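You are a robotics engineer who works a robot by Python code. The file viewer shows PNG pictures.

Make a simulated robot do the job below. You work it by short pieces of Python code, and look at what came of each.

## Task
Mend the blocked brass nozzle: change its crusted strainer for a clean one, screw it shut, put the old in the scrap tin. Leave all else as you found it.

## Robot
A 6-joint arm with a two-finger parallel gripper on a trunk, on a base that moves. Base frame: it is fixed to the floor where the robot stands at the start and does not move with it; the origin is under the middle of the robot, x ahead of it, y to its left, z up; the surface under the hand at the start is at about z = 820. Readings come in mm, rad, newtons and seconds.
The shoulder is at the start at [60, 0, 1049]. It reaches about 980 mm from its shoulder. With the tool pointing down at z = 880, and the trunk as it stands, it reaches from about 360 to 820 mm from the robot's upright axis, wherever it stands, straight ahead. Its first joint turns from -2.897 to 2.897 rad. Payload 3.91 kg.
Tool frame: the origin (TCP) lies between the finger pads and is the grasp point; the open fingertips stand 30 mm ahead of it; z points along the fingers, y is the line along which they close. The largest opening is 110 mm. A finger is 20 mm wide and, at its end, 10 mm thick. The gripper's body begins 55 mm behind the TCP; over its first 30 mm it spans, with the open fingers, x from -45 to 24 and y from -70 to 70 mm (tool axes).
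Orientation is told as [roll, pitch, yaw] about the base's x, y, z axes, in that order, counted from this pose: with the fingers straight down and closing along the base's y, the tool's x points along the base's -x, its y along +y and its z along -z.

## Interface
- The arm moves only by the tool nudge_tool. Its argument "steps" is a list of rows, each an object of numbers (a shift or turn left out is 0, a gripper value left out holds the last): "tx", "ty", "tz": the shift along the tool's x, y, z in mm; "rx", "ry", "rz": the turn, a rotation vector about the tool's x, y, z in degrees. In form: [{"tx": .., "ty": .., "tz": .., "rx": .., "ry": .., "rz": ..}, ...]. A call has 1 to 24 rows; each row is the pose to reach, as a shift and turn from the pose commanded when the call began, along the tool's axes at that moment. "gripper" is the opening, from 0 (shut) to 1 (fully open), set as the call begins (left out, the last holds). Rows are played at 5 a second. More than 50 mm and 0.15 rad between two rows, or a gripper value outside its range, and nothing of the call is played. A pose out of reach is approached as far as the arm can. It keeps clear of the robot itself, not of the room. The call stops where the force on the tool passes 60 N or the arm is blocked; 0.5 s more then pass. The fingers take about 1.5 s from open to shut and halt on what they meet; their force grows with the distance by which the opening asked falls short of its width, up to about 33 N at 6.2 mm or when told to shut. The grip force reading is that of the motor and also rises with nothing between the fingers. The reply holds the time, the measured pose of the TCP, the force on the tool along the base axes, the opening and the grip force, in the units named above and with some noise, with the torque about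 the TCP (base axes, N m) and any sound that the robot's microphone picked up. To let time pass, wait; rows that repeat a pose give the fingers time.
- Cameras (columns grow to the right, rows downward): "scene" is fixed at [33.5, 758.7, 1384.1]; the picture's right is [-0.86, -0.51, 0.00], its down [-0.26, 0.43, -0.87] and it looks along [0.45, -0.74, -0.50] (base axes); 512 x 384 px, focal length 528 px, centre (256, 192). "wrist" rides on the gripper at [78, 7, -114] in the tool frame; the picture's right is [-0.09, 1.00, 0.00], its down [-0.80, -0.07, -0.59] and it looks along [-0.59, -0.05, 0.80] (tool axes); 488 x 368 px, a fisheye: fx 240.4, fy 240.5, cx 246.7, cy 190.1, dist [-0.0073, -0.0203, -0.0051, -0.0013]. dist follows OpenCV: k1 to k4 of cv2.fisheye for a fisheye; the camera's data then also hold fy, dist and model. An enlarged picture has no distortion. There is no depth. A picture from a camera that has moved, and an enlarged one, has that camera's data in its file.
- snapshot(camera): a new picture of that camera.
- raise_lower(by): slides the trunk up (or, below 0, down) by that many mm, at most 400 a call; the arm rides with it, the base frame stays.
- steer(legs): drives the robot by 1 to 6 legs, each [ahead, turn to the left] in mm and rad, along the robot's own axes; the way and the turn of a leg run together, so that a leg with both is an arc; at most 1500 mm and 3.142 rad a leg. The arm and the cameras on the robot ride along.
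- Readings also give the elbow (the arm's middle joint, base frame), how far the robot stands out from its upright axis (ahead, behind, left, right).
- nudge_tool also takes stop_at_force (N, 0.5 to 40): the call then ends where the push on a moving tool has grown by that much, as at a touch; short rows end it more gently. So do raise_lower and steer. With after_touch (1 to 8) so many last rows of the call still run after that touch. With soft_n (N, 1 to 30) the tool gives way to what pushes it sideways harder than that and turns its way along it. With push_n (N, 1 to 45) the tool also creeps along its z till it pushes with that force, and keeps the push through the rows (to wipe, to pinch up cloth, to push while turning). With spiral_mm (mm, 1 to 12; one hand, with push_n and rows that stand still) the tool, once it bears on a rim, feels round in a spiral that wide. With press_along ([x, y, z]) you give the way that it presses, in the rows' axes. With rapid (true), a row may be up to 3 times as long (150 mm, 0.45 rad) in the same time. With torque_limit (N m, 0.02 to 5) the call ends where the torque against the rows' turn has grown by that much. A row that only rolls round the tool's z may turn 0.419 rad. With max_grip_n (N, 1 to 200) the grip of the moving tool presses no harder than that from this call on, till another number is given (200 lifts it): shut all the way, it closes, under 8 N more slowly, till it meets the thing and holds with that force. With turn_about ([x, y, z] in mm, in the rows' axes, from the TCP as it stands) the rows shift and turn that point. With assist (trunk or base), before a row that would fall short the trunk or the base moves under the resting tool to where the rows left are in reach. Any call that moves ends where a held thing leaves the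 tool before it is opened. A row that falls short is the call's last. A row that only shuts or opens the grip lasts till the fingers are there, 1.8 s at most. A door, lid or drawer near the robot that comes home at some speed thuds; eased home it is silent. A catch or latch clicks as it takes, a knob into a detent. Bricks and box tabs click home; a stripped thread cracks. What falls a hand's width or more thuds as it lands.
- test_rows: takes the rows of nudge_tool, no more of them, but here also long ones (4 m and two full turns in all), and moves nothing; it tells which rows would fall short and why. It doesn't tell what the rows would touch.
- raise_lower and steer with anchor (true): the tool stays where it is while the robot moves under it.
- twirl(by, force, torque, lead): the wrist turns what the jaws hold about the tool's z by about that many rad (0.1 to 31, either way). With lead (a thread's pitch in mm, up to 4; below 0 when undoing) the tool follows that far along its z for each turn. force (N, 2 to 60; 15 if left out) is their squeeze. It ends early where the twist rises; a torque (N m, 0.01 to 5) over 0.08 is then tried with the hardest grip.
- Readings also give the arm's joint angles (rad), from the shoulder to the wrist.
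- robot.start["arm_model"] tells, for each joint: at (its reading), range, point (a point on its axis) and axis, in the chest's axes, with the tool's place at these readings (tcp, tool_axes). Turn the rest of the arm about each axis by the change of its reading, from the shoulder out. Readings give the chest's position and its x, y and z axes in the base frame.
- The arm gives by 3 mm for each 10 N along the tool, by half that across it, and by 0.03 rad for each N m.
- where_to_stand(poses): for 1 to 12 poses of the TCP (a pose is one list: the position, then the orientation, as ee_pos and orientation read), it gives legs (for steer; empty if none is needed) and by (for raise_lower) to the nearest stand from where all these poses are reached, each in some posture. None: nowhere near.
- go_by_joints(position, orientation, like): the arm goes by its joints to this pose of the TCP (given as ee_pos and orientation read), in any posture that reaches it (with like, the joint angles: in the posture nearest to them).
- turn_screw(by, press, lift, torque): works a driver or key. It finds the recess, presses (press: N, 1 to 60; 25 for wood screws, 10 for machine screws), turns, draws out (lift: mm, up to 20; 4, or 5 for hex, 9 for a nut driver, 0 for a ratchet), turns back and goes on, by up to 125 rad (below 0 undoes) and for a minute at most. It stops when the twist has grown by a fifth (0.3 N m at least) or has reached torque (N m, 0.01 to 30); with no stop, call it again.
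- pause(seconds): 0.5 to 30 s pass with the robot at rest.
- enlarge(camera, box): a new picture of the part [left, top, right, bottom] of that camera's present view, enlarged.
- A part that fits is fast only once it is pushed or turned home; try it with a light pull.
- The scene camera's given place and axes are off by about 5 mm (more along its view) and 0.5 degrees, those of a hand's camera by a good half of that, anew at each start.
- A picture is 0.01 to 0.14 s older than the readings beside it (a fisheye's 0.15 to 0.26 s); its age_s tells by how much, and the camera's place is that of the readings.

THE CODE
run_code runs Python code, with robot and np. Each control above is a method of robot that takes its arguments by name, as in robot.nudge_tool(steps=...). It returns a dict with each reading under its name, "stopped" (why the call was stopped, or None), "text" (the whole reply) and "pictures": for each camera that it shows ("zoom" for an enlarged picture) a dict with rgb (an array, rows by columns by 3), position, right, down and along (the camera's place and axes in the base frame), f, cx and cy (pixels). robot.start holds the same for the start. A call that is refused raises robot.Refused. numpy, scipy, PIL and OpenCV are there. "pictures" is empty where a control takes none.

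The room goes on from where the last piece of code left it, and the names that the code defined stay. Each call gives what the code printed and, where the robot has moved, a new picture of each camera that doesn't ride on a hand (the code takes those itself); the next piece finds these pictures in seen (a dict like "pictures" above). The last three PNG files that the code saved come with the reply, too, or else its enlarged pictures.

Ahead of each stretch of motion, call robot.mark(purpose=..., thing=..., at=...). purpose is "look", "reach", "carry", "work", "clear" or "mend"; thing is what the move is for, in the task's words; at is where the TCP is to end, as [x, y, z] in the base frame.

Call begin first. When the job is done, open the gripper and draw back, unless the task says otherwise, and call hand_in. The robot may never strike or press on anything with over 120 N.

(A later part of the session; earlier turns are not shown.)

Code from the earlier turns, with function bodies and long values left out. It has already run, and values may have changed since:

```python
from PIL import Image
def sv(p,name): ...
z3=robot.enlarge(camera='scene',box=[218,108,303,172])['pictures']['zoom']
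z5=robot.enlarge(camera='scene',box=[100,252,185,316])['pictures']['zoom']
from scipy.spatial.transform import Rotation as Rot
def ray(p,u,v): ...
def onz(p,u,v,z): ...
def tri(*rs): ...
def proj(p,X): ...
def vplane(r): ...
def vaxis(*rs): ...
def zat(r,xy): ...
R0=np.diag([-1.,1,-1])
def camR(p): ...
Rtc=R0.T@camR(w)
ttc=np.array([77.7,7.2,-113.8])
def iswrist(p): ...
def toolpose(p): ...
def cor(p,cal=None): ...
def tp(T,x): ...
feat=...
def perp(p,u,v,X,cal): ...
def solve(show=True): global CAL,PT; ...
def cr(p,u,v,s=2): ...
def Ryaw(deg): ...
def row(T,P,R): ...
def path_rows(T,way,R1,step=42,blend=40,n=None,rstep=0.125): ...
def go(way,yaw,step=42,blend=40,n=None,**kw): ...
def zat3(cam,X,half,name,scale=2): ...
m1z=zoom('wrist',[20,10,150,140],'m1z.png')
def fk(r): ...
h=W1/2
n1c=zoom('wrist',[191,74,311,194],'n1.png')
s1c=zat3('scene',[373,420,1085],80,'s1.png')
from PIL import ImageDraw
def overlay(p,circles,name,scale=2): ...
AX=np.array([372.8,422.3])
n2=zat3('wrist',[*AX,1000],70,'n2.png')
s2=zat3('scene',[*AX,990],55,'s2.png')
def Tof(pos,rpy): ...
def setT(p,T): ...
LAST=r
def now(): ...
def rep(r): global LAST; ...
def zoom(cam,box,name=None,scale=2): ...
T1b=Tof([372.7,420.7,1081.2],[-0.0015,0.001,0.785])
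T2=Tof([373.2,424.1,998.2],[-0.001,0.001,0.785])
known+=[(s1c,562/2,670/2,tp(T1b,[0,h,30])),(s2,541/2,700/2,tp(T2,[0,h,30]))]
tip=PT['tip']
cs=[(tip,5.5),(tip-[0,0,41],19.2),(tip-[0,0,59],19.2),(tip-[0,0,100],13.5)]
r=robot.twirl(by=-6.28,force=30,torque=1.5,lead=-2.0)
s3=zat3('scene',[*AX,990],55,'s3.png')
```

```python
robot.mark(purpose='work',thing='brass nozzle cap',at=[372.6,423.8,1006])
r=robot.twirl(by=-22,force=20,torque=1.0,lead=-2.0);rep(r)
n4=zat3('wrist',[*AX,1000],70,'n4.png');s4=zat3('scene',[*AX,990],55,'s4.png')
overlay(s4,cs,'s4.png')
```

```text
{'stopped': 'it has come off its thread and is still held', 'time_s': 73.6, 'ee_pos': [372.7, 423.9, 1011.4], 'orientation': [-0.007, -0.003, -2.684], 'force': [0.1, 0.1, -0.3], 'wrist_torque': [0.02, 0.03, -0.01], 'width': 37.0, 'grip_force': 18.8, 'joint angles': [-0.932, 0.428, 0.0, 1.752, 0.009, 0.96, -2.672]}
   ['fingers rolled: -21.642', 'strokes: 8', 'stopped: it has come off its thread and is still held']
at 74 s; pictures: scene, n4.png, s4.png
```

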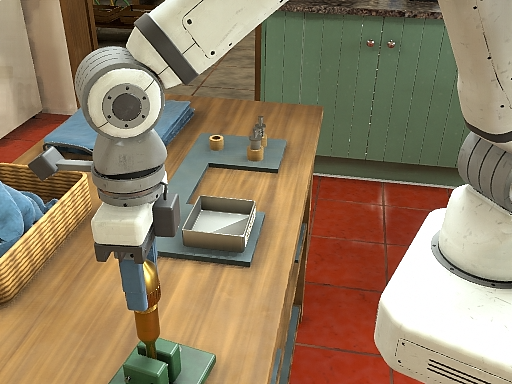

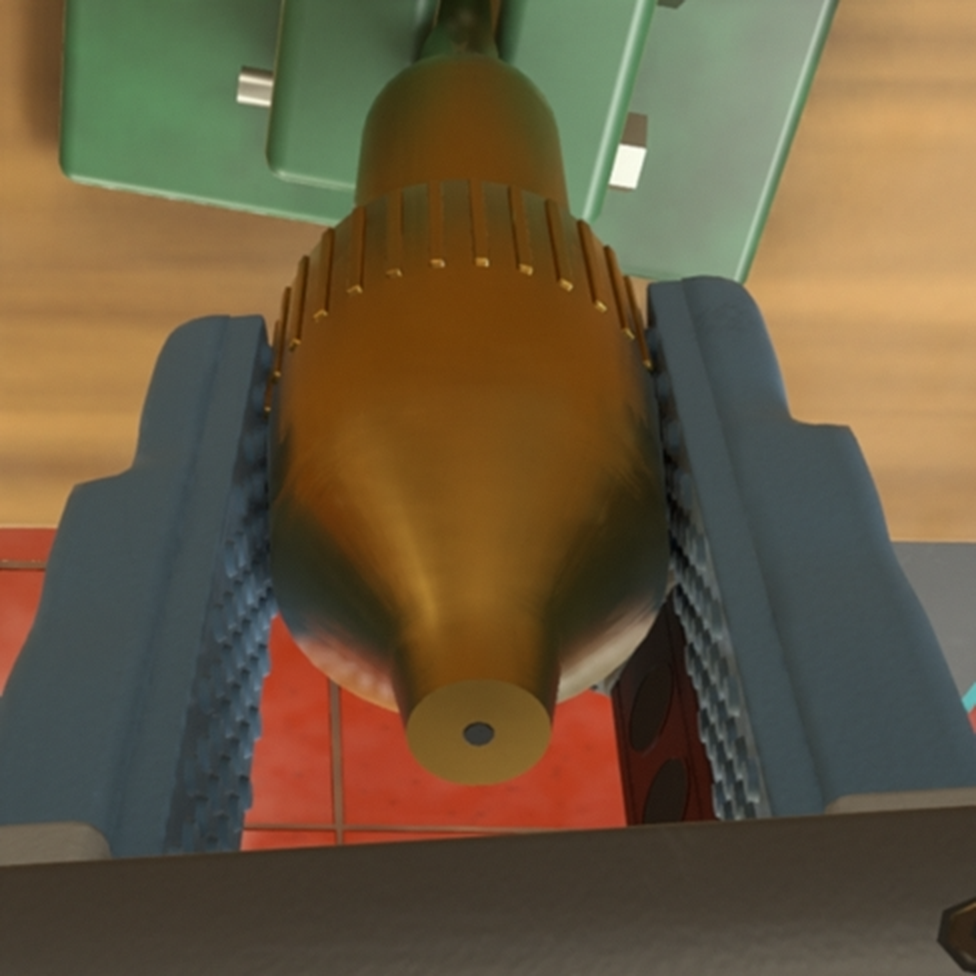

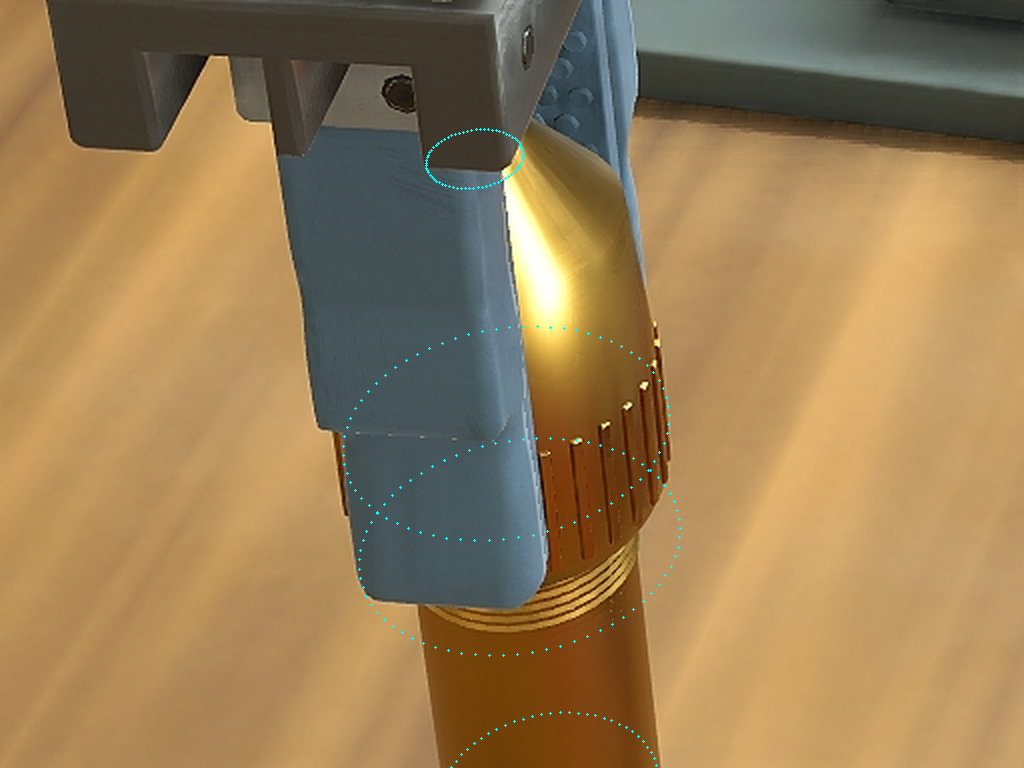

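```python
def intool(p,u,v,s=2):
    o,d=cr(p,u,v,s);T=p['T'];return T[1].T@(o-T[0]),T[1].T@d
def onx(p,u,v,x=0,s=2):
    o,d=intool(p,u,v,s);return o+d*(x-o[0])/d[0]
print('tip in tool',onx(n2,487,684),onx(n4,478,734))
T_off=now()
CAP=np.array([420,262.])
rows=path_rows(now(),[[372.7,423.9,1085],[*CAP,1070],[*CAP,866]],Ryaw(50),step=32,blend=28,rstep=0.14)
print(len(rows),robot.test_rows(steps=rows)['text'])
robot.mark(purpose='carry',thing='brass nozzle cap',at=[*CAP,855])
r=robot.nudge_tool(steps=rows);rep(r)
s5=zat3('scene',[*AX,985],43,'s5.png');s5b=zat3('scene',[*CAP,850],50,'s5b.png')
```

```text
tip in tool [  0.          -0.05649199 -24.45461093] [  0.           0.97129866 -22.81404898]
22 every row is in reach
{'stopped': None, 'time_s': 78.4, 'ee_pos': [420.9, 260.8, 867.3], 'orientation': [0.001, 0.0, 0.88], 'force': [-0.8, -0.4, -0.6], 'wrist_torque': [0.01, 0.02, 0.0], 'width': 36.8, 'grip_force': 31.9, 'joint angles': [-0.627, 0.518, 0.0, 2.114, -0.002, 0.51, -0.248]}
   ["joints allow a turn about the tool's z of: [3.142, -2.793]"]
at 78 s; pictures: scene, s5.png, s5b.png
```

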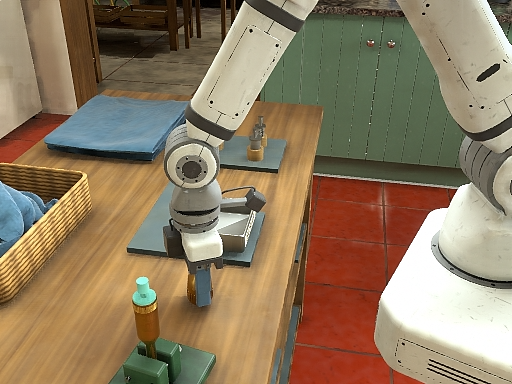

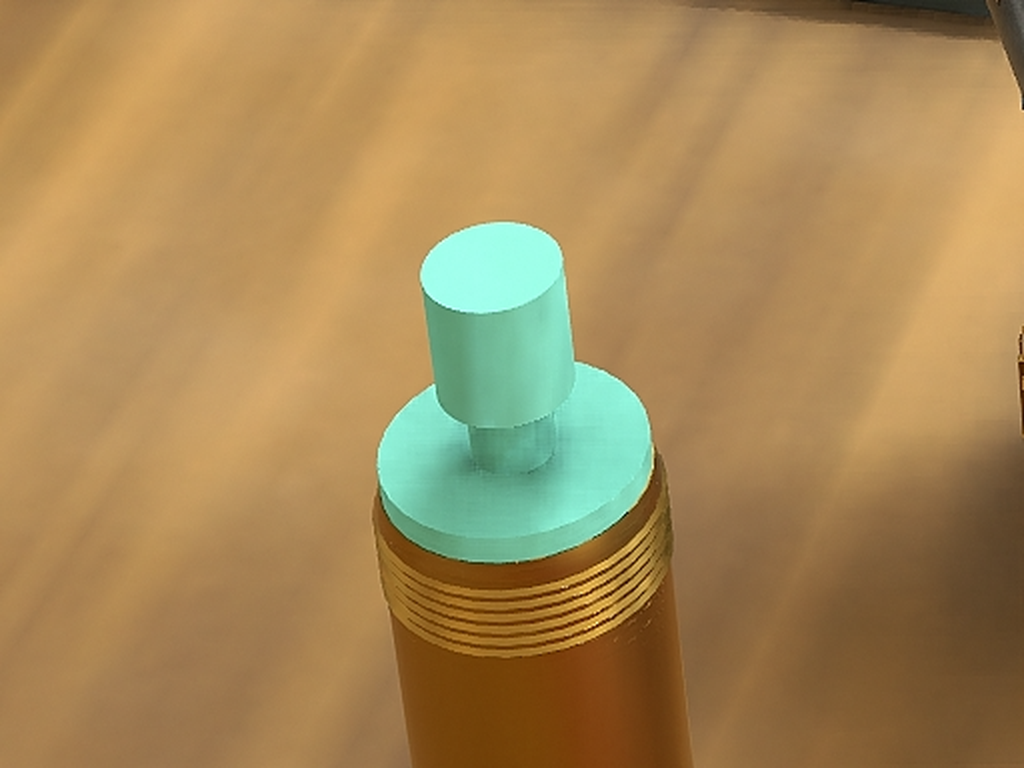

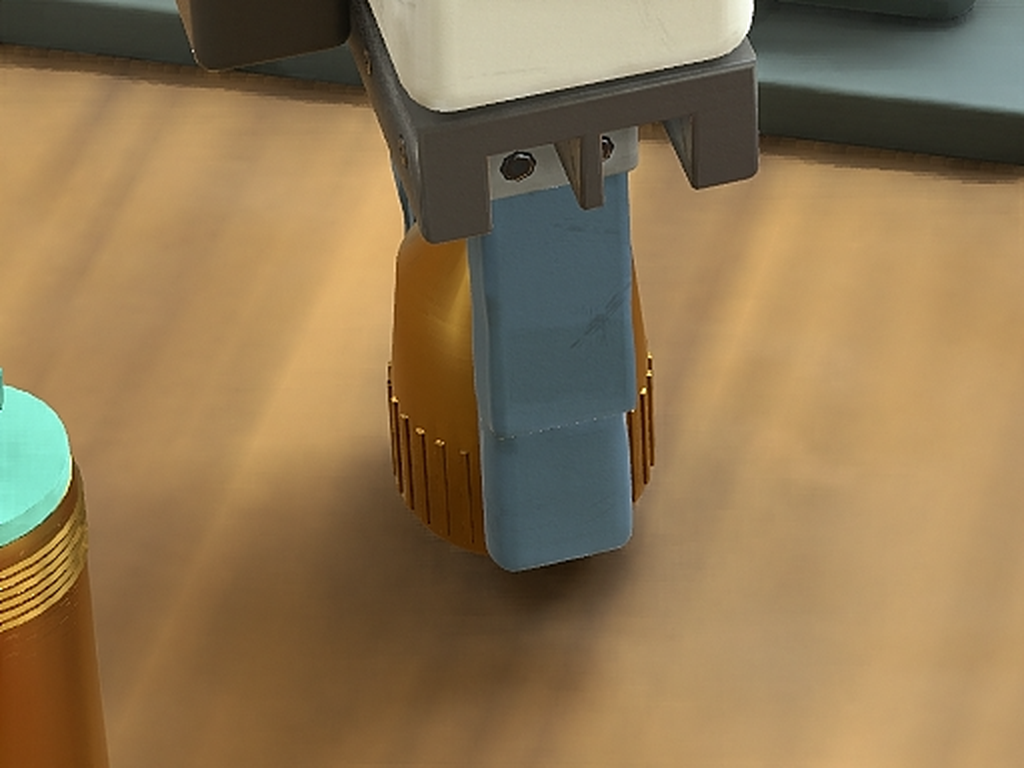

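```python
r=robot.nudge_tool(steps=[{'tz':z} for z in (3,5,7,8.5,10,11.5,13,14.5,16,17.5,19,20.5)],stop_at_force=3);rep(r)
T_cap=now()
ktop=zat(cr(s5,492,267),tip[:2])[0];print('knob top',ktop)
ftop=zat(cr(s5,515,449),tip[:2])[0];print('flange top',ftop)
cs2=[(ktop,6.4),(ktop-[0,0,14],6.4),(ftop,12.6),(ftop-[0,0,3],12.6),(ftop-[0,0,3],13.3),(ftop-[0,0,14],13.8)]
overlay(s5,cs2,'o1.png')
kb=PT['knobB']
overlay(z3,[(kb,6.4),(kb-[0,0,14],6.4),(kb-ktop+ftop,12.6),(kb-ktop+ftop-[0,0,3],12.6),(kb-[0,0,48],9.3),(kb-[0,0,48],15.3),(kb-[0,0,74],15.3)],'o2.png')
s5c=zat3('scene',[*CAP,850],50,'s5b.png')
```

```text
{'stopped': "stopped in row 7: the force on the tool changed by as much as was asked; the commanded pose now lies on the row's line, as far along as the tool got", 'time_s': 80.2, 'ee_pos': [420.1, 260.7, 857.3], 'orientation': [-0.001, 0.001, 0.879], 'force': [-0.1, -0.3, 1.0], 'wrist_torque': [0.02, 0.03, 0.01], 'width': 36.7, 'grip_force': 32.4, 'joint angles': [-0.627, 0.541, 0.0, 2.115, 0.0, 0.487, -0.251]}
   ["joints allow a turn about the tool's z of: [3.142, -2.793]", "stopped in row 7: the force on the tool changed by as much as was asked; the commanded pose now lies on the row's line, as far along as the tool got"]
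knob top [ 372.5  423.6 1000.1]
flange top [372.4 423.5 977.9]
at 80 s; pictures: scene, o1.png, o2.png, s5b.png
```

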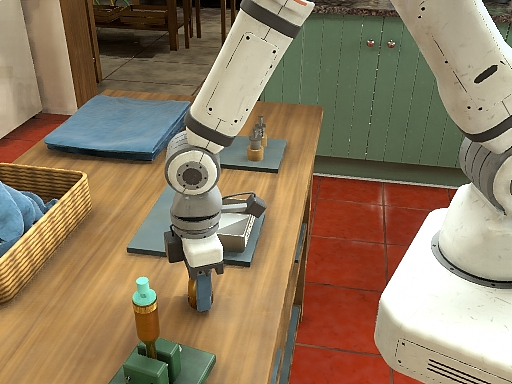

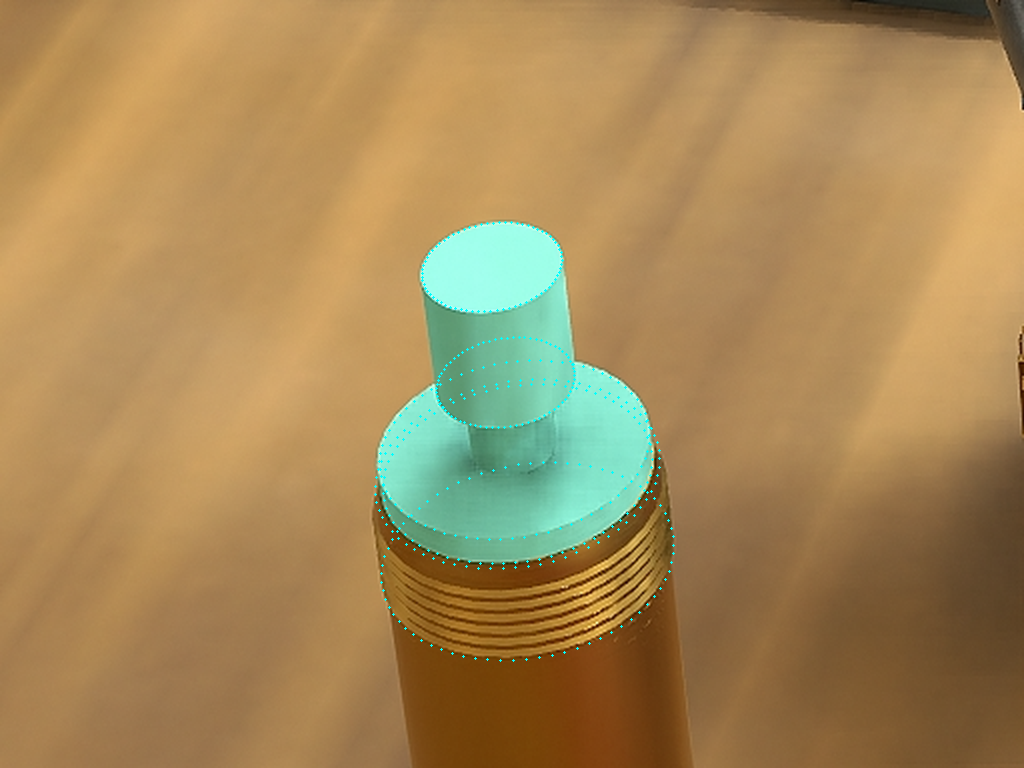

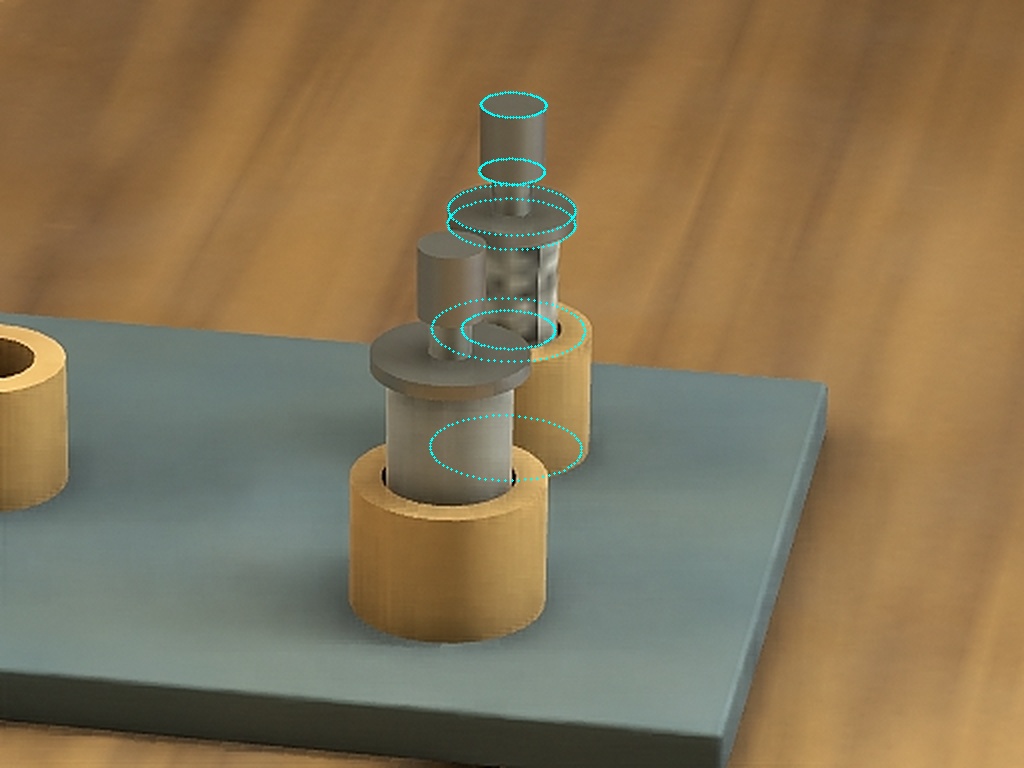

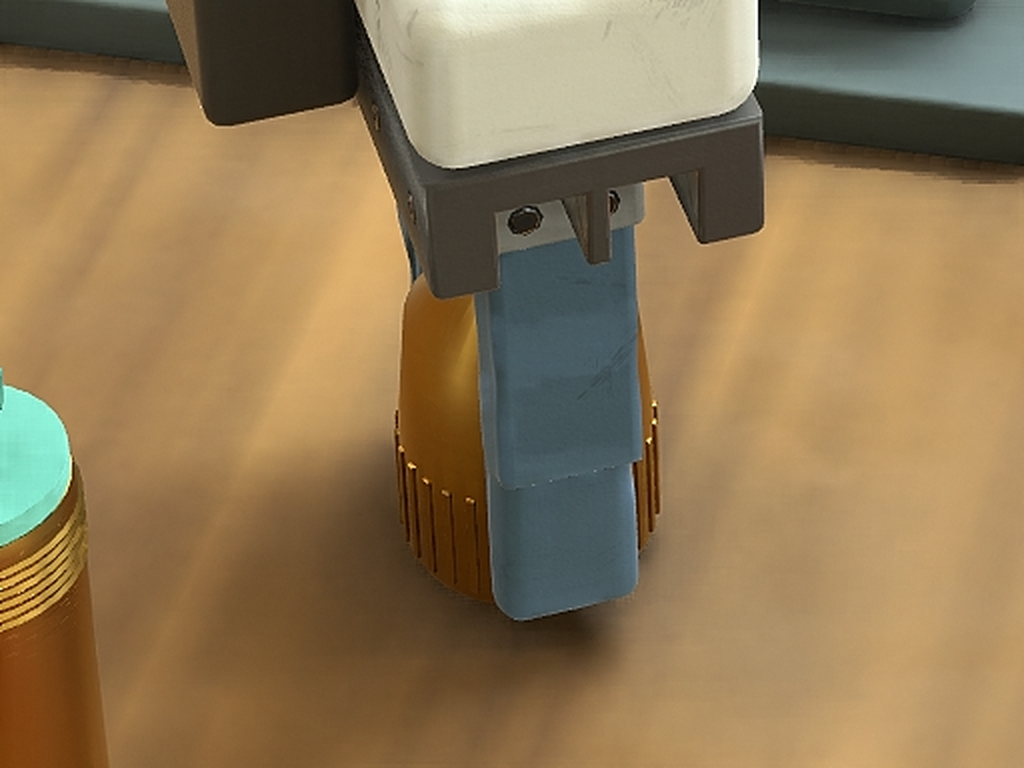

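```python
AX=np.array([372.5,423.7])
robot.mark(purpose='clear',thing='brass nozzle cap',at=[420,261,960])
r=robot.nudge_tool(steps=[{'tz':0}],gripper=0.48);rep(r)
capz=zat3('wrist',[420,261,860],70)
robot.mark(purpose='reach',thing='crusted strainer',at=[*AX,1012])
r=go([[420.1,260.7,990],[400,330,1062],[*AX,1062],[*AX,1012]],45,step=36,blend=30)
n6=zat3('wrist',[*AX,990],50,'n6.png');s6=zat3('scene',[*AX,985],43,'s6.png')
overlay(n6,cs2,'n6.png')
print(proj(cor(s6),tp(now(),[0,LAST['width']/2,30]))*2)
```

```text
{'stopped': None, 'time_s': 81.1, 'ee_pos': [420.2, 260.8, 857.1], 'orientation': [0.001, 0.001, 0.878], 'force': [-0.4, 0.3, 0.2], 'wrist_torque': [0.0, 0.03, 0.01], 'width': 52.8, 'grip_force': 0.0, 'joint angles': [-0.627, 0.541, 0.0, 2.115, 0.0, 0.487, -0.253]}
   ['mean force: [-0.07, -0.25, 0.58]', "joints allow a turn about the tool's z of: [3.142, -2.793]"]
Traceback (most recent call last):
  File "code20", line 5, in <module>
    capz=zat3('wrist',[420,261,860],70)
TypeError: zat3() missing 1 required positional argument: 'name'
at 81 s; pictures: scene
```

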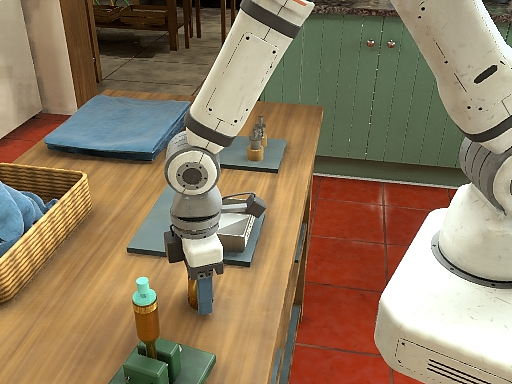

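```python
capz=zat3('wrist',[420,261,860],70,'capz.png')
robot.mark(purpose='reach',thing='crusted strainer',at=[*AX,1012])
r=go([[420.1,260.7,990],[400,330,1062],[*AX,1062],[*AX,1012]],45,step=36,blend=30)
n6=zat3('wrist',[*AX,990],50,'n6.png');s6=zat3('scene',[*AX,985],43,'s6.png')
def overlay(p,circles,name,scale=2,col=(255,0,255)):
    im=Image.fromarray(p['rgb']);im=im.resize((im.width*scale,im.height*scale),Image.LANCZOS);d=ImageDraw.Draw(im);q=cor(p)
    for cc in circles:
        C,rad=cc[:2];Rm=cc[2] if len(cc)>2 else np.eye(3)
        for t in np.linspace(0,2*np.pi,60,endpoint=False):
            u,v=proj(q,np.array(C)+Rm@np.array([np.cos(t),np.sin(t),0])*rad)*scale
            d.ellipse([u-1,v-1,u+1,v+1],fill=col)
    im.save(name)
overlay(n6,cs2,'n6.png')
print(proj(cor(s6),tp(now(),[0,LAST['width']/2,30]))*2,proj(cor(n6),ktop)*2)
```

```text
{'stopped': None, 'time_s': 84.1, 'ee_pos': [372.5, 423.3, 1012.9], 'orientation': [-0.007, -0.004, 0.779], 'force': [0.3, -0.4, -0.6], 'wrist_torque': [0.0, 0.0, 0.0], 'width': 52.8, 'grip_force': 0.0, 'joint angles': [-0.939, 0.428, 0.0, 1.751, -0.009, 0.96, 0.162]}
   ["joints allow a turn about the tool's z of: [2.793, -3.142]"]
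[528.49945141 591.37552206] [510.52132436 584.17255222]
at 84 s; pictures: scene, capz.png, s6.png, n6.png
```

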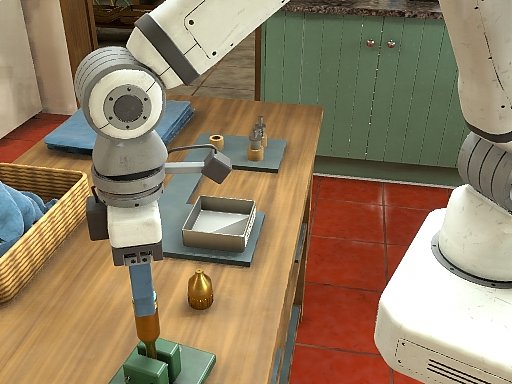

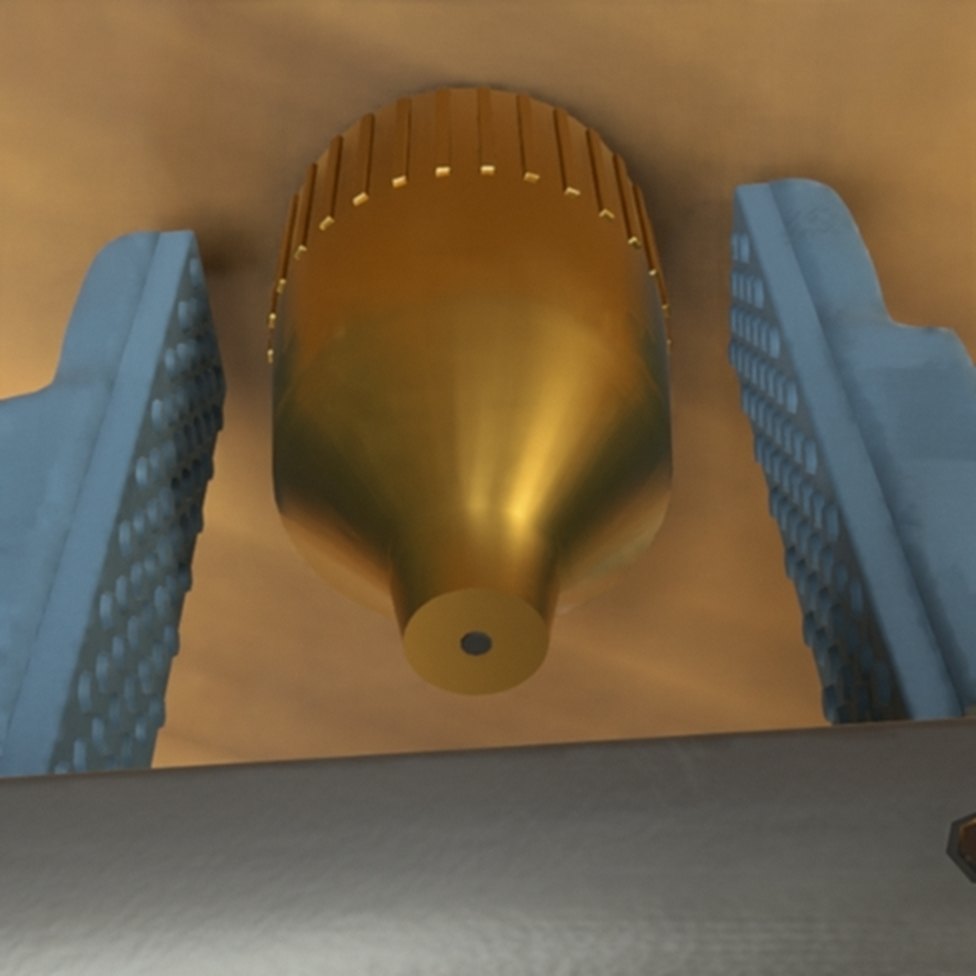

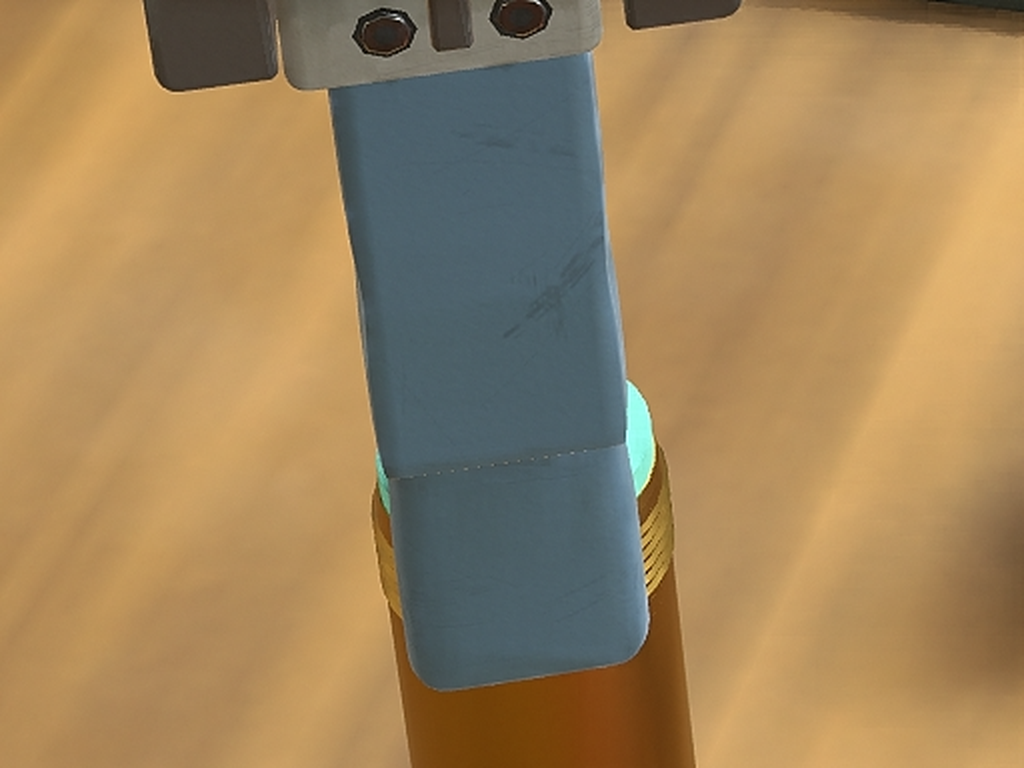

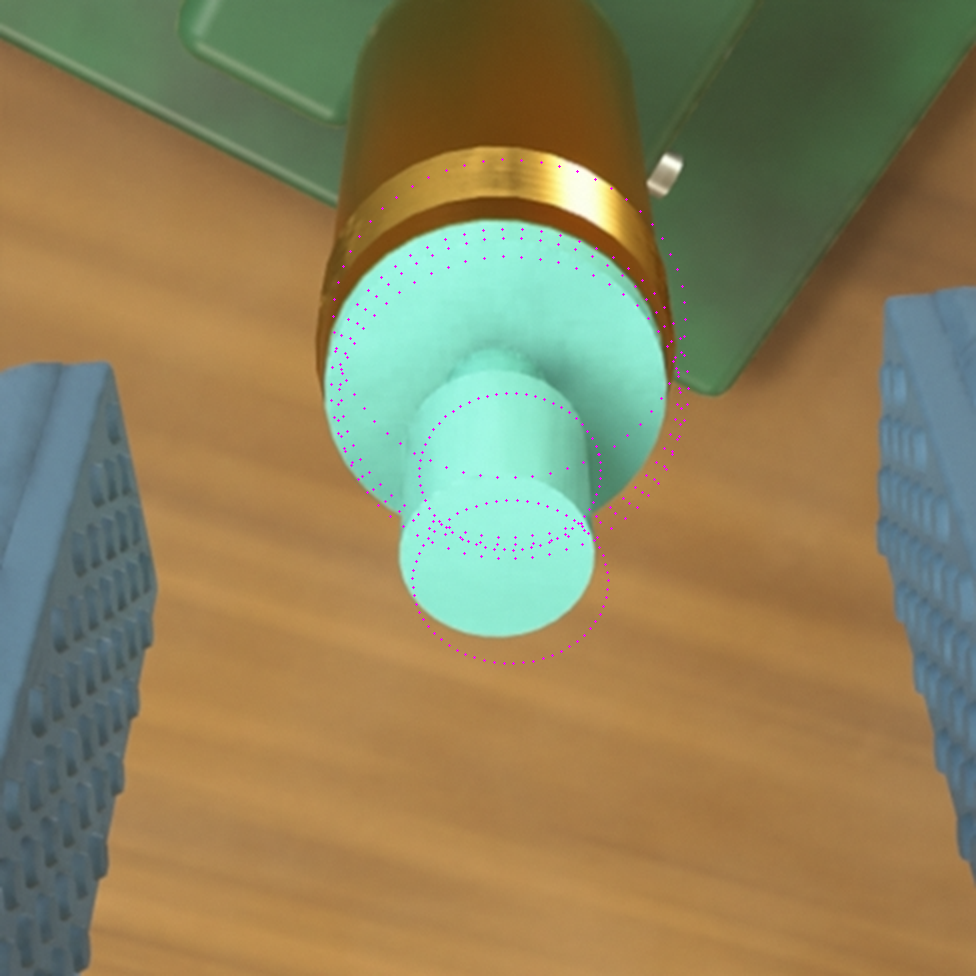

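```python
T=now();P=tp(T,[0.5,-0.5,1.5])
r=robot.nudge_tool(steps=[row(T,P,Ryaw(45))],gripper=0.0);rep(r)
if LAST['grip_force']<20: r=robot.nudge_tool(steps=[{'tz':0}],gripper=0.0);rep(r)
T_in=now();n7=zat3('wrist',[*AX,990],50,'n7.png')
if 9<LAST['width']<14:
    robot.mark(purpose='carry',thing='crusted strainer',at=[*AX,1075])
    P=T_in[0]
    r=robot.nudge_tool(steps=[row(T_in,P+[0,0,z],T_in[1]) for z in (2,6,13,23,35,47,57,63)]);rep(r)
    n8=zat3('wrist',[*AX,1005],55,'n8.png');s8=zat3('scene',[*AX,1005],55,'s8.png')
```

```text
{'stopped': None, 'time_s': 85.0, 'ee_pos': [372.0, 423.4, 1011.1], 'orientation': [0.001, 0.001, 0.79], 'force': [0.0, -0.7, 1.3], 'wrist_torque': [0.0, 0.0, 0.05], 'width': 11.4, 'grip_force': 32.8, 'joint angles': [-0.935, 0.429, 0.0, 1.749, 0.002, 0.962, 0.141]}
   ["joints allow a turn about the tool's z of: [2.793, -3.142]"]
{'stopped': None, 'time_s': 86.9, 'ee_pos': [372.3, 424.1, 1074.6], 'orientation': [0.001, 0.001, 0.79], 'force': [0.4, 0.2, 0.9], 'wrist_torque': [0.02, 0.02, -0.01], 'width': 11.3, 'grip_force': 33.4, 'joint angles': [-0.935, 0.363, 0.0, 1.667, 0.002, 1.112, 0.143]}
   ["joints allow a turn about the tool's z of: [2.793, -3.142]"]
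at 87 s; pictures: scene, n7.png, n8.png, s8.png
```

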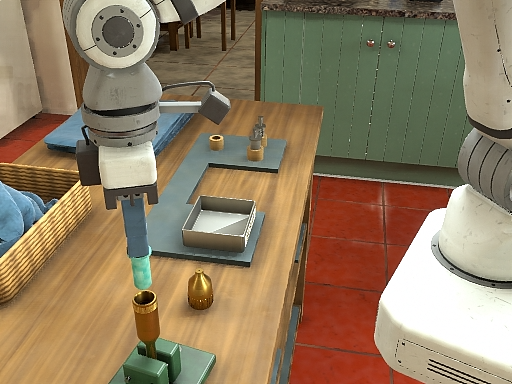

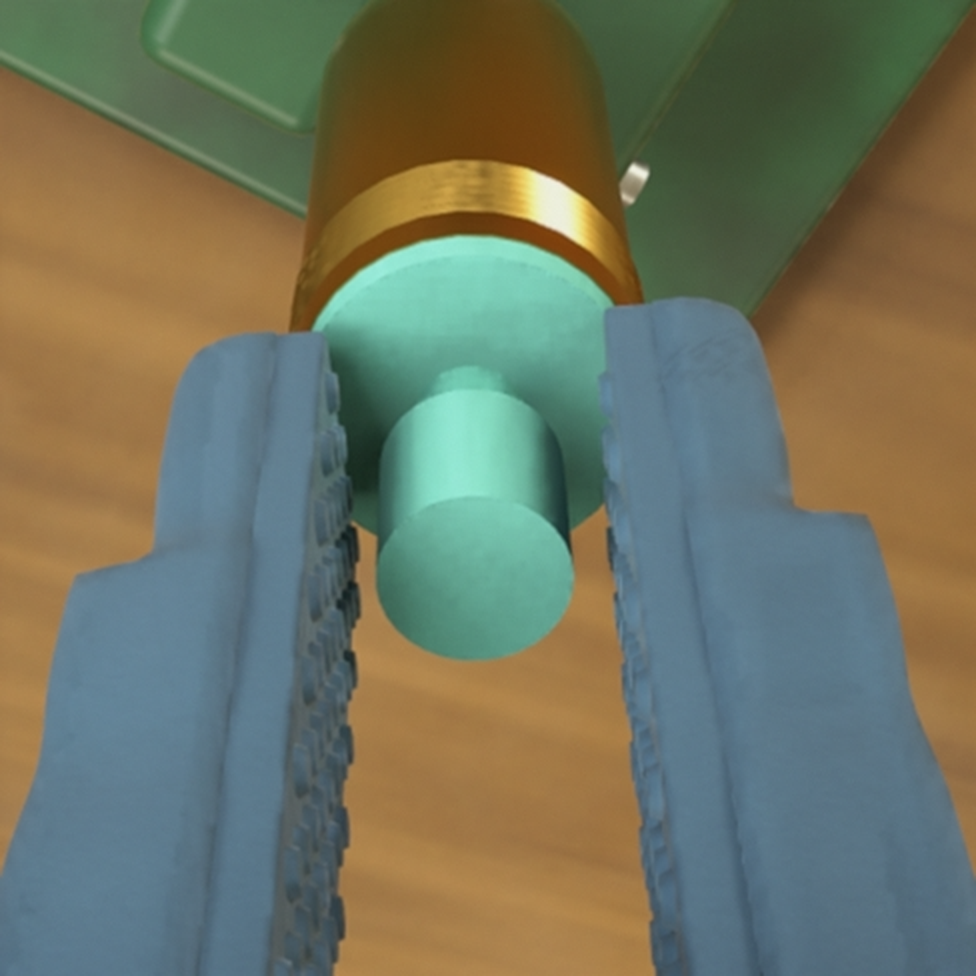

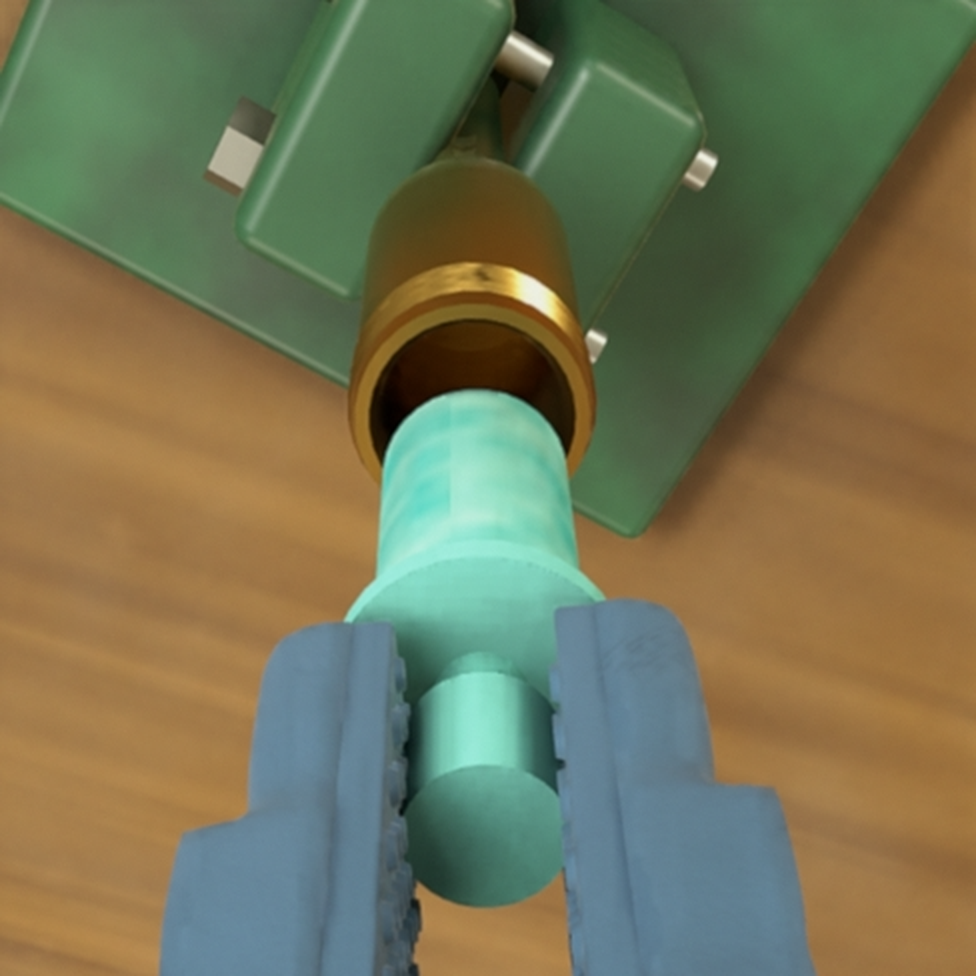

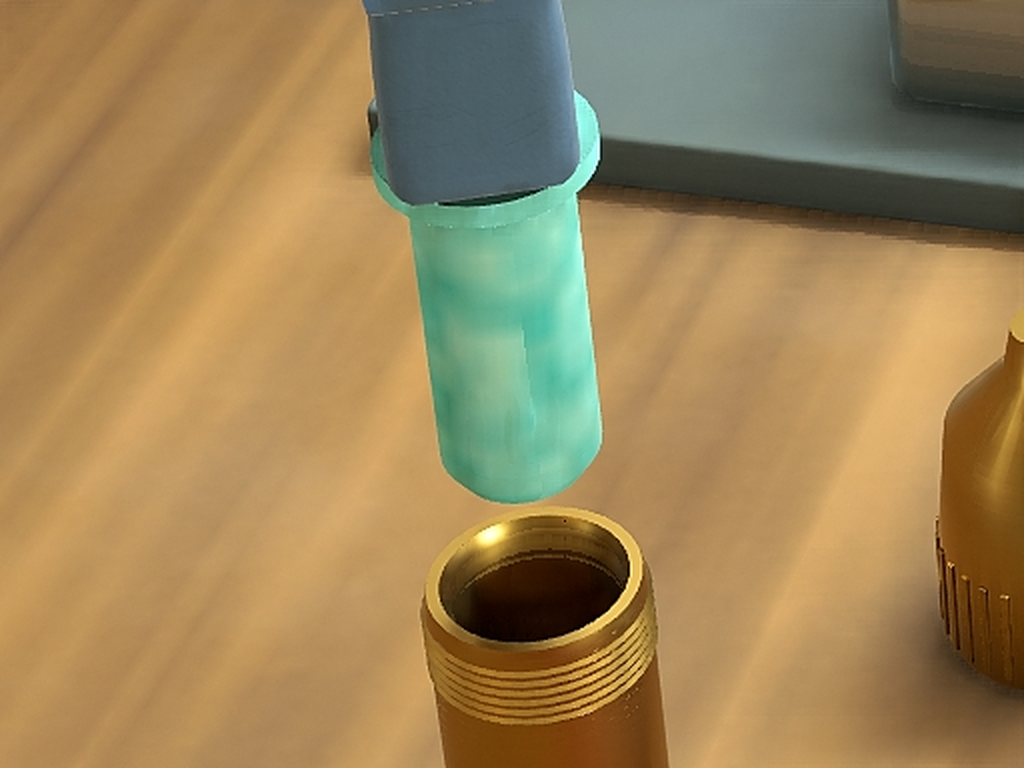

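```python
T8=now()
s9=zat3('scene',[*AX,995],43,'s9.png')
rim=np.array([*AX,975.])
dz=T8[0][2]-T_in[0][2]
for L in (40,42,44): print(L,proj(cor(s9),rim+[0,0,dz-L])*2)
overlay(s9,[(rim,12.7),(rim,11),(rim-[0,0,3],10),(rim+[0,0,dz-40],9.2),(rim+[0,0,dz],12.6)],'o1.png')
e1=zoom('scene',[190,112,275,176],'e1.png')
```

```text
40 [504.75010512 357.40998617]
42 [506.73003943 374.15914782]
44 [508.70312507 390.85037345]
at 87 s; pictures: s9.png, o1.png, e1.png
```

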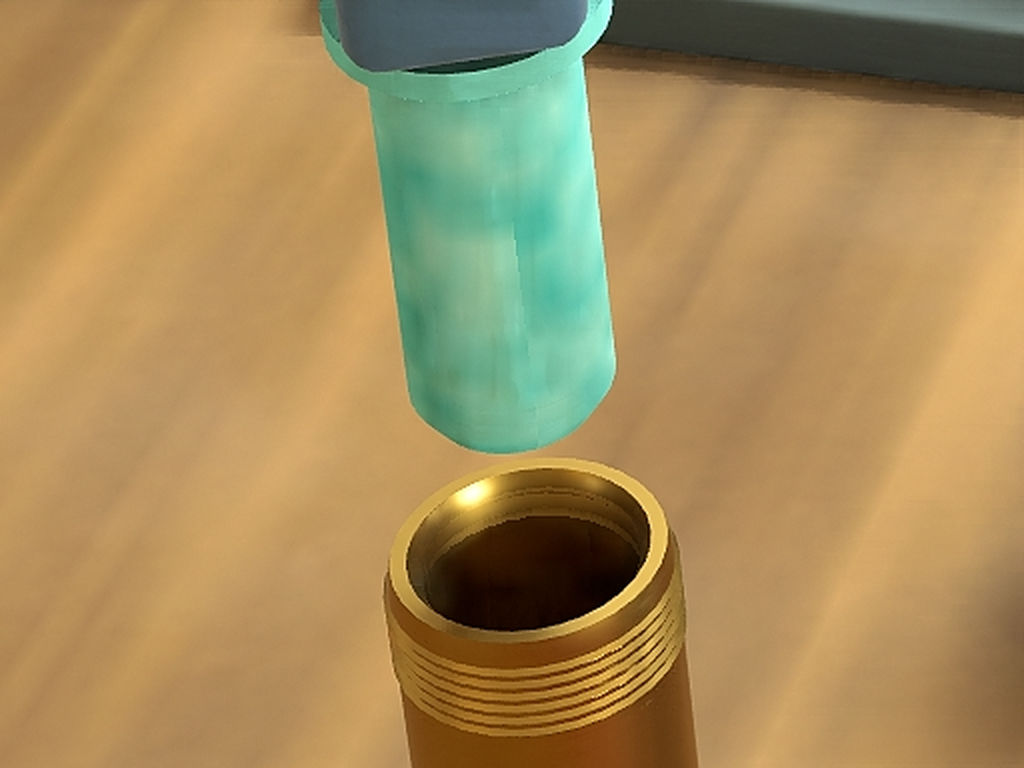

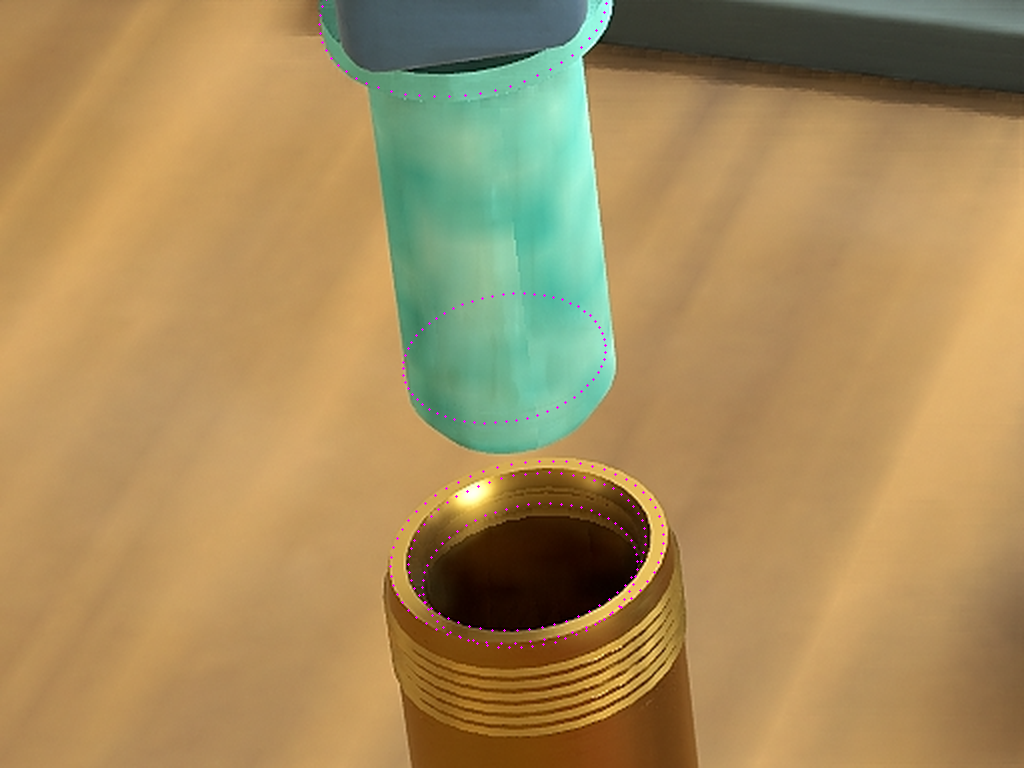

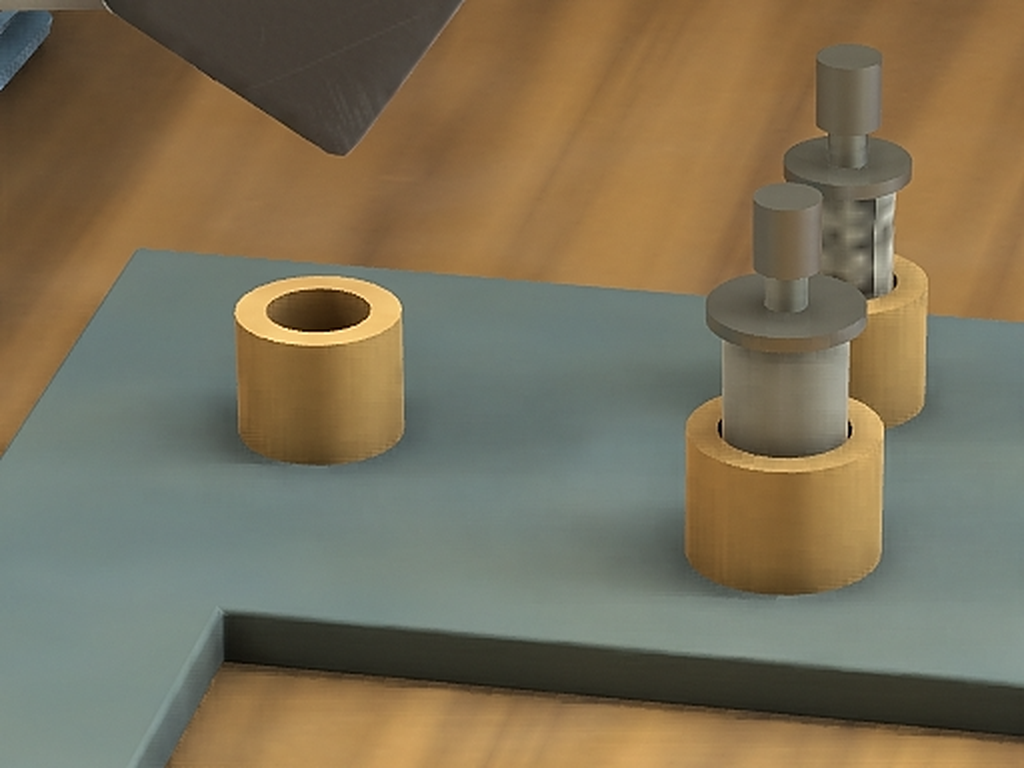

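```python
def cz(p,u,v,z,s=2): return onz(cor(p),u/s,v/s,z)
sb=cz(e1,321,428,830.5);print(sb,zat(cr(e1,318,310),sb[:2]))
SK=sb[:2]
rows=path_rows(now(),[[*(AX+0.1*(SK-AX)),1082],[*SK,1030],[*SK,952]],Ryaw(35),step=45,blend=60)
rows+=rows[-1:]
print(len(rows),robot.test_rows(steps=rows)['text'])
robot.mark(purpose='carry',thing='crusted strainer',at=[*SK,917])
r=robot.nudge_tool(steps=rows);rep(r)
n10=zat3('wrist',[*SK,865],45,'n10.png');s10=zoom('scene',[190,96,275,160],'s10.png')
b10=zat3('wrist',PT['knobB']-[0,0,30],45,'b10.png')
```

```text
[ 697.87634157 -191.31973798  830.5       ] (array([ 697.9, -191.3,  856.3]), np.float64(1263.9))
20 every row is in reach
{'stopped': None, 'time_s': 91.3, 'ee_pos': [698.5, -192.1, 947.0], 'orientation': [0.004, 0.005, 0.61], 'force': [-0.5, 0.1, -1.1], 'wrist_torque': [0.03, 0.02, -0.03], 'width': 11.3, 'grip_force': 32.5, 'joint angles': [0.293, 0.833, 0.0, 1.215, 0.0, 1.101, -0.902]}
   ["joints allow a turn about the tool's z of: [3.84, -2.094]"]
at 91 s; pictures: scene, n10.png, s10.png, b10.png
```

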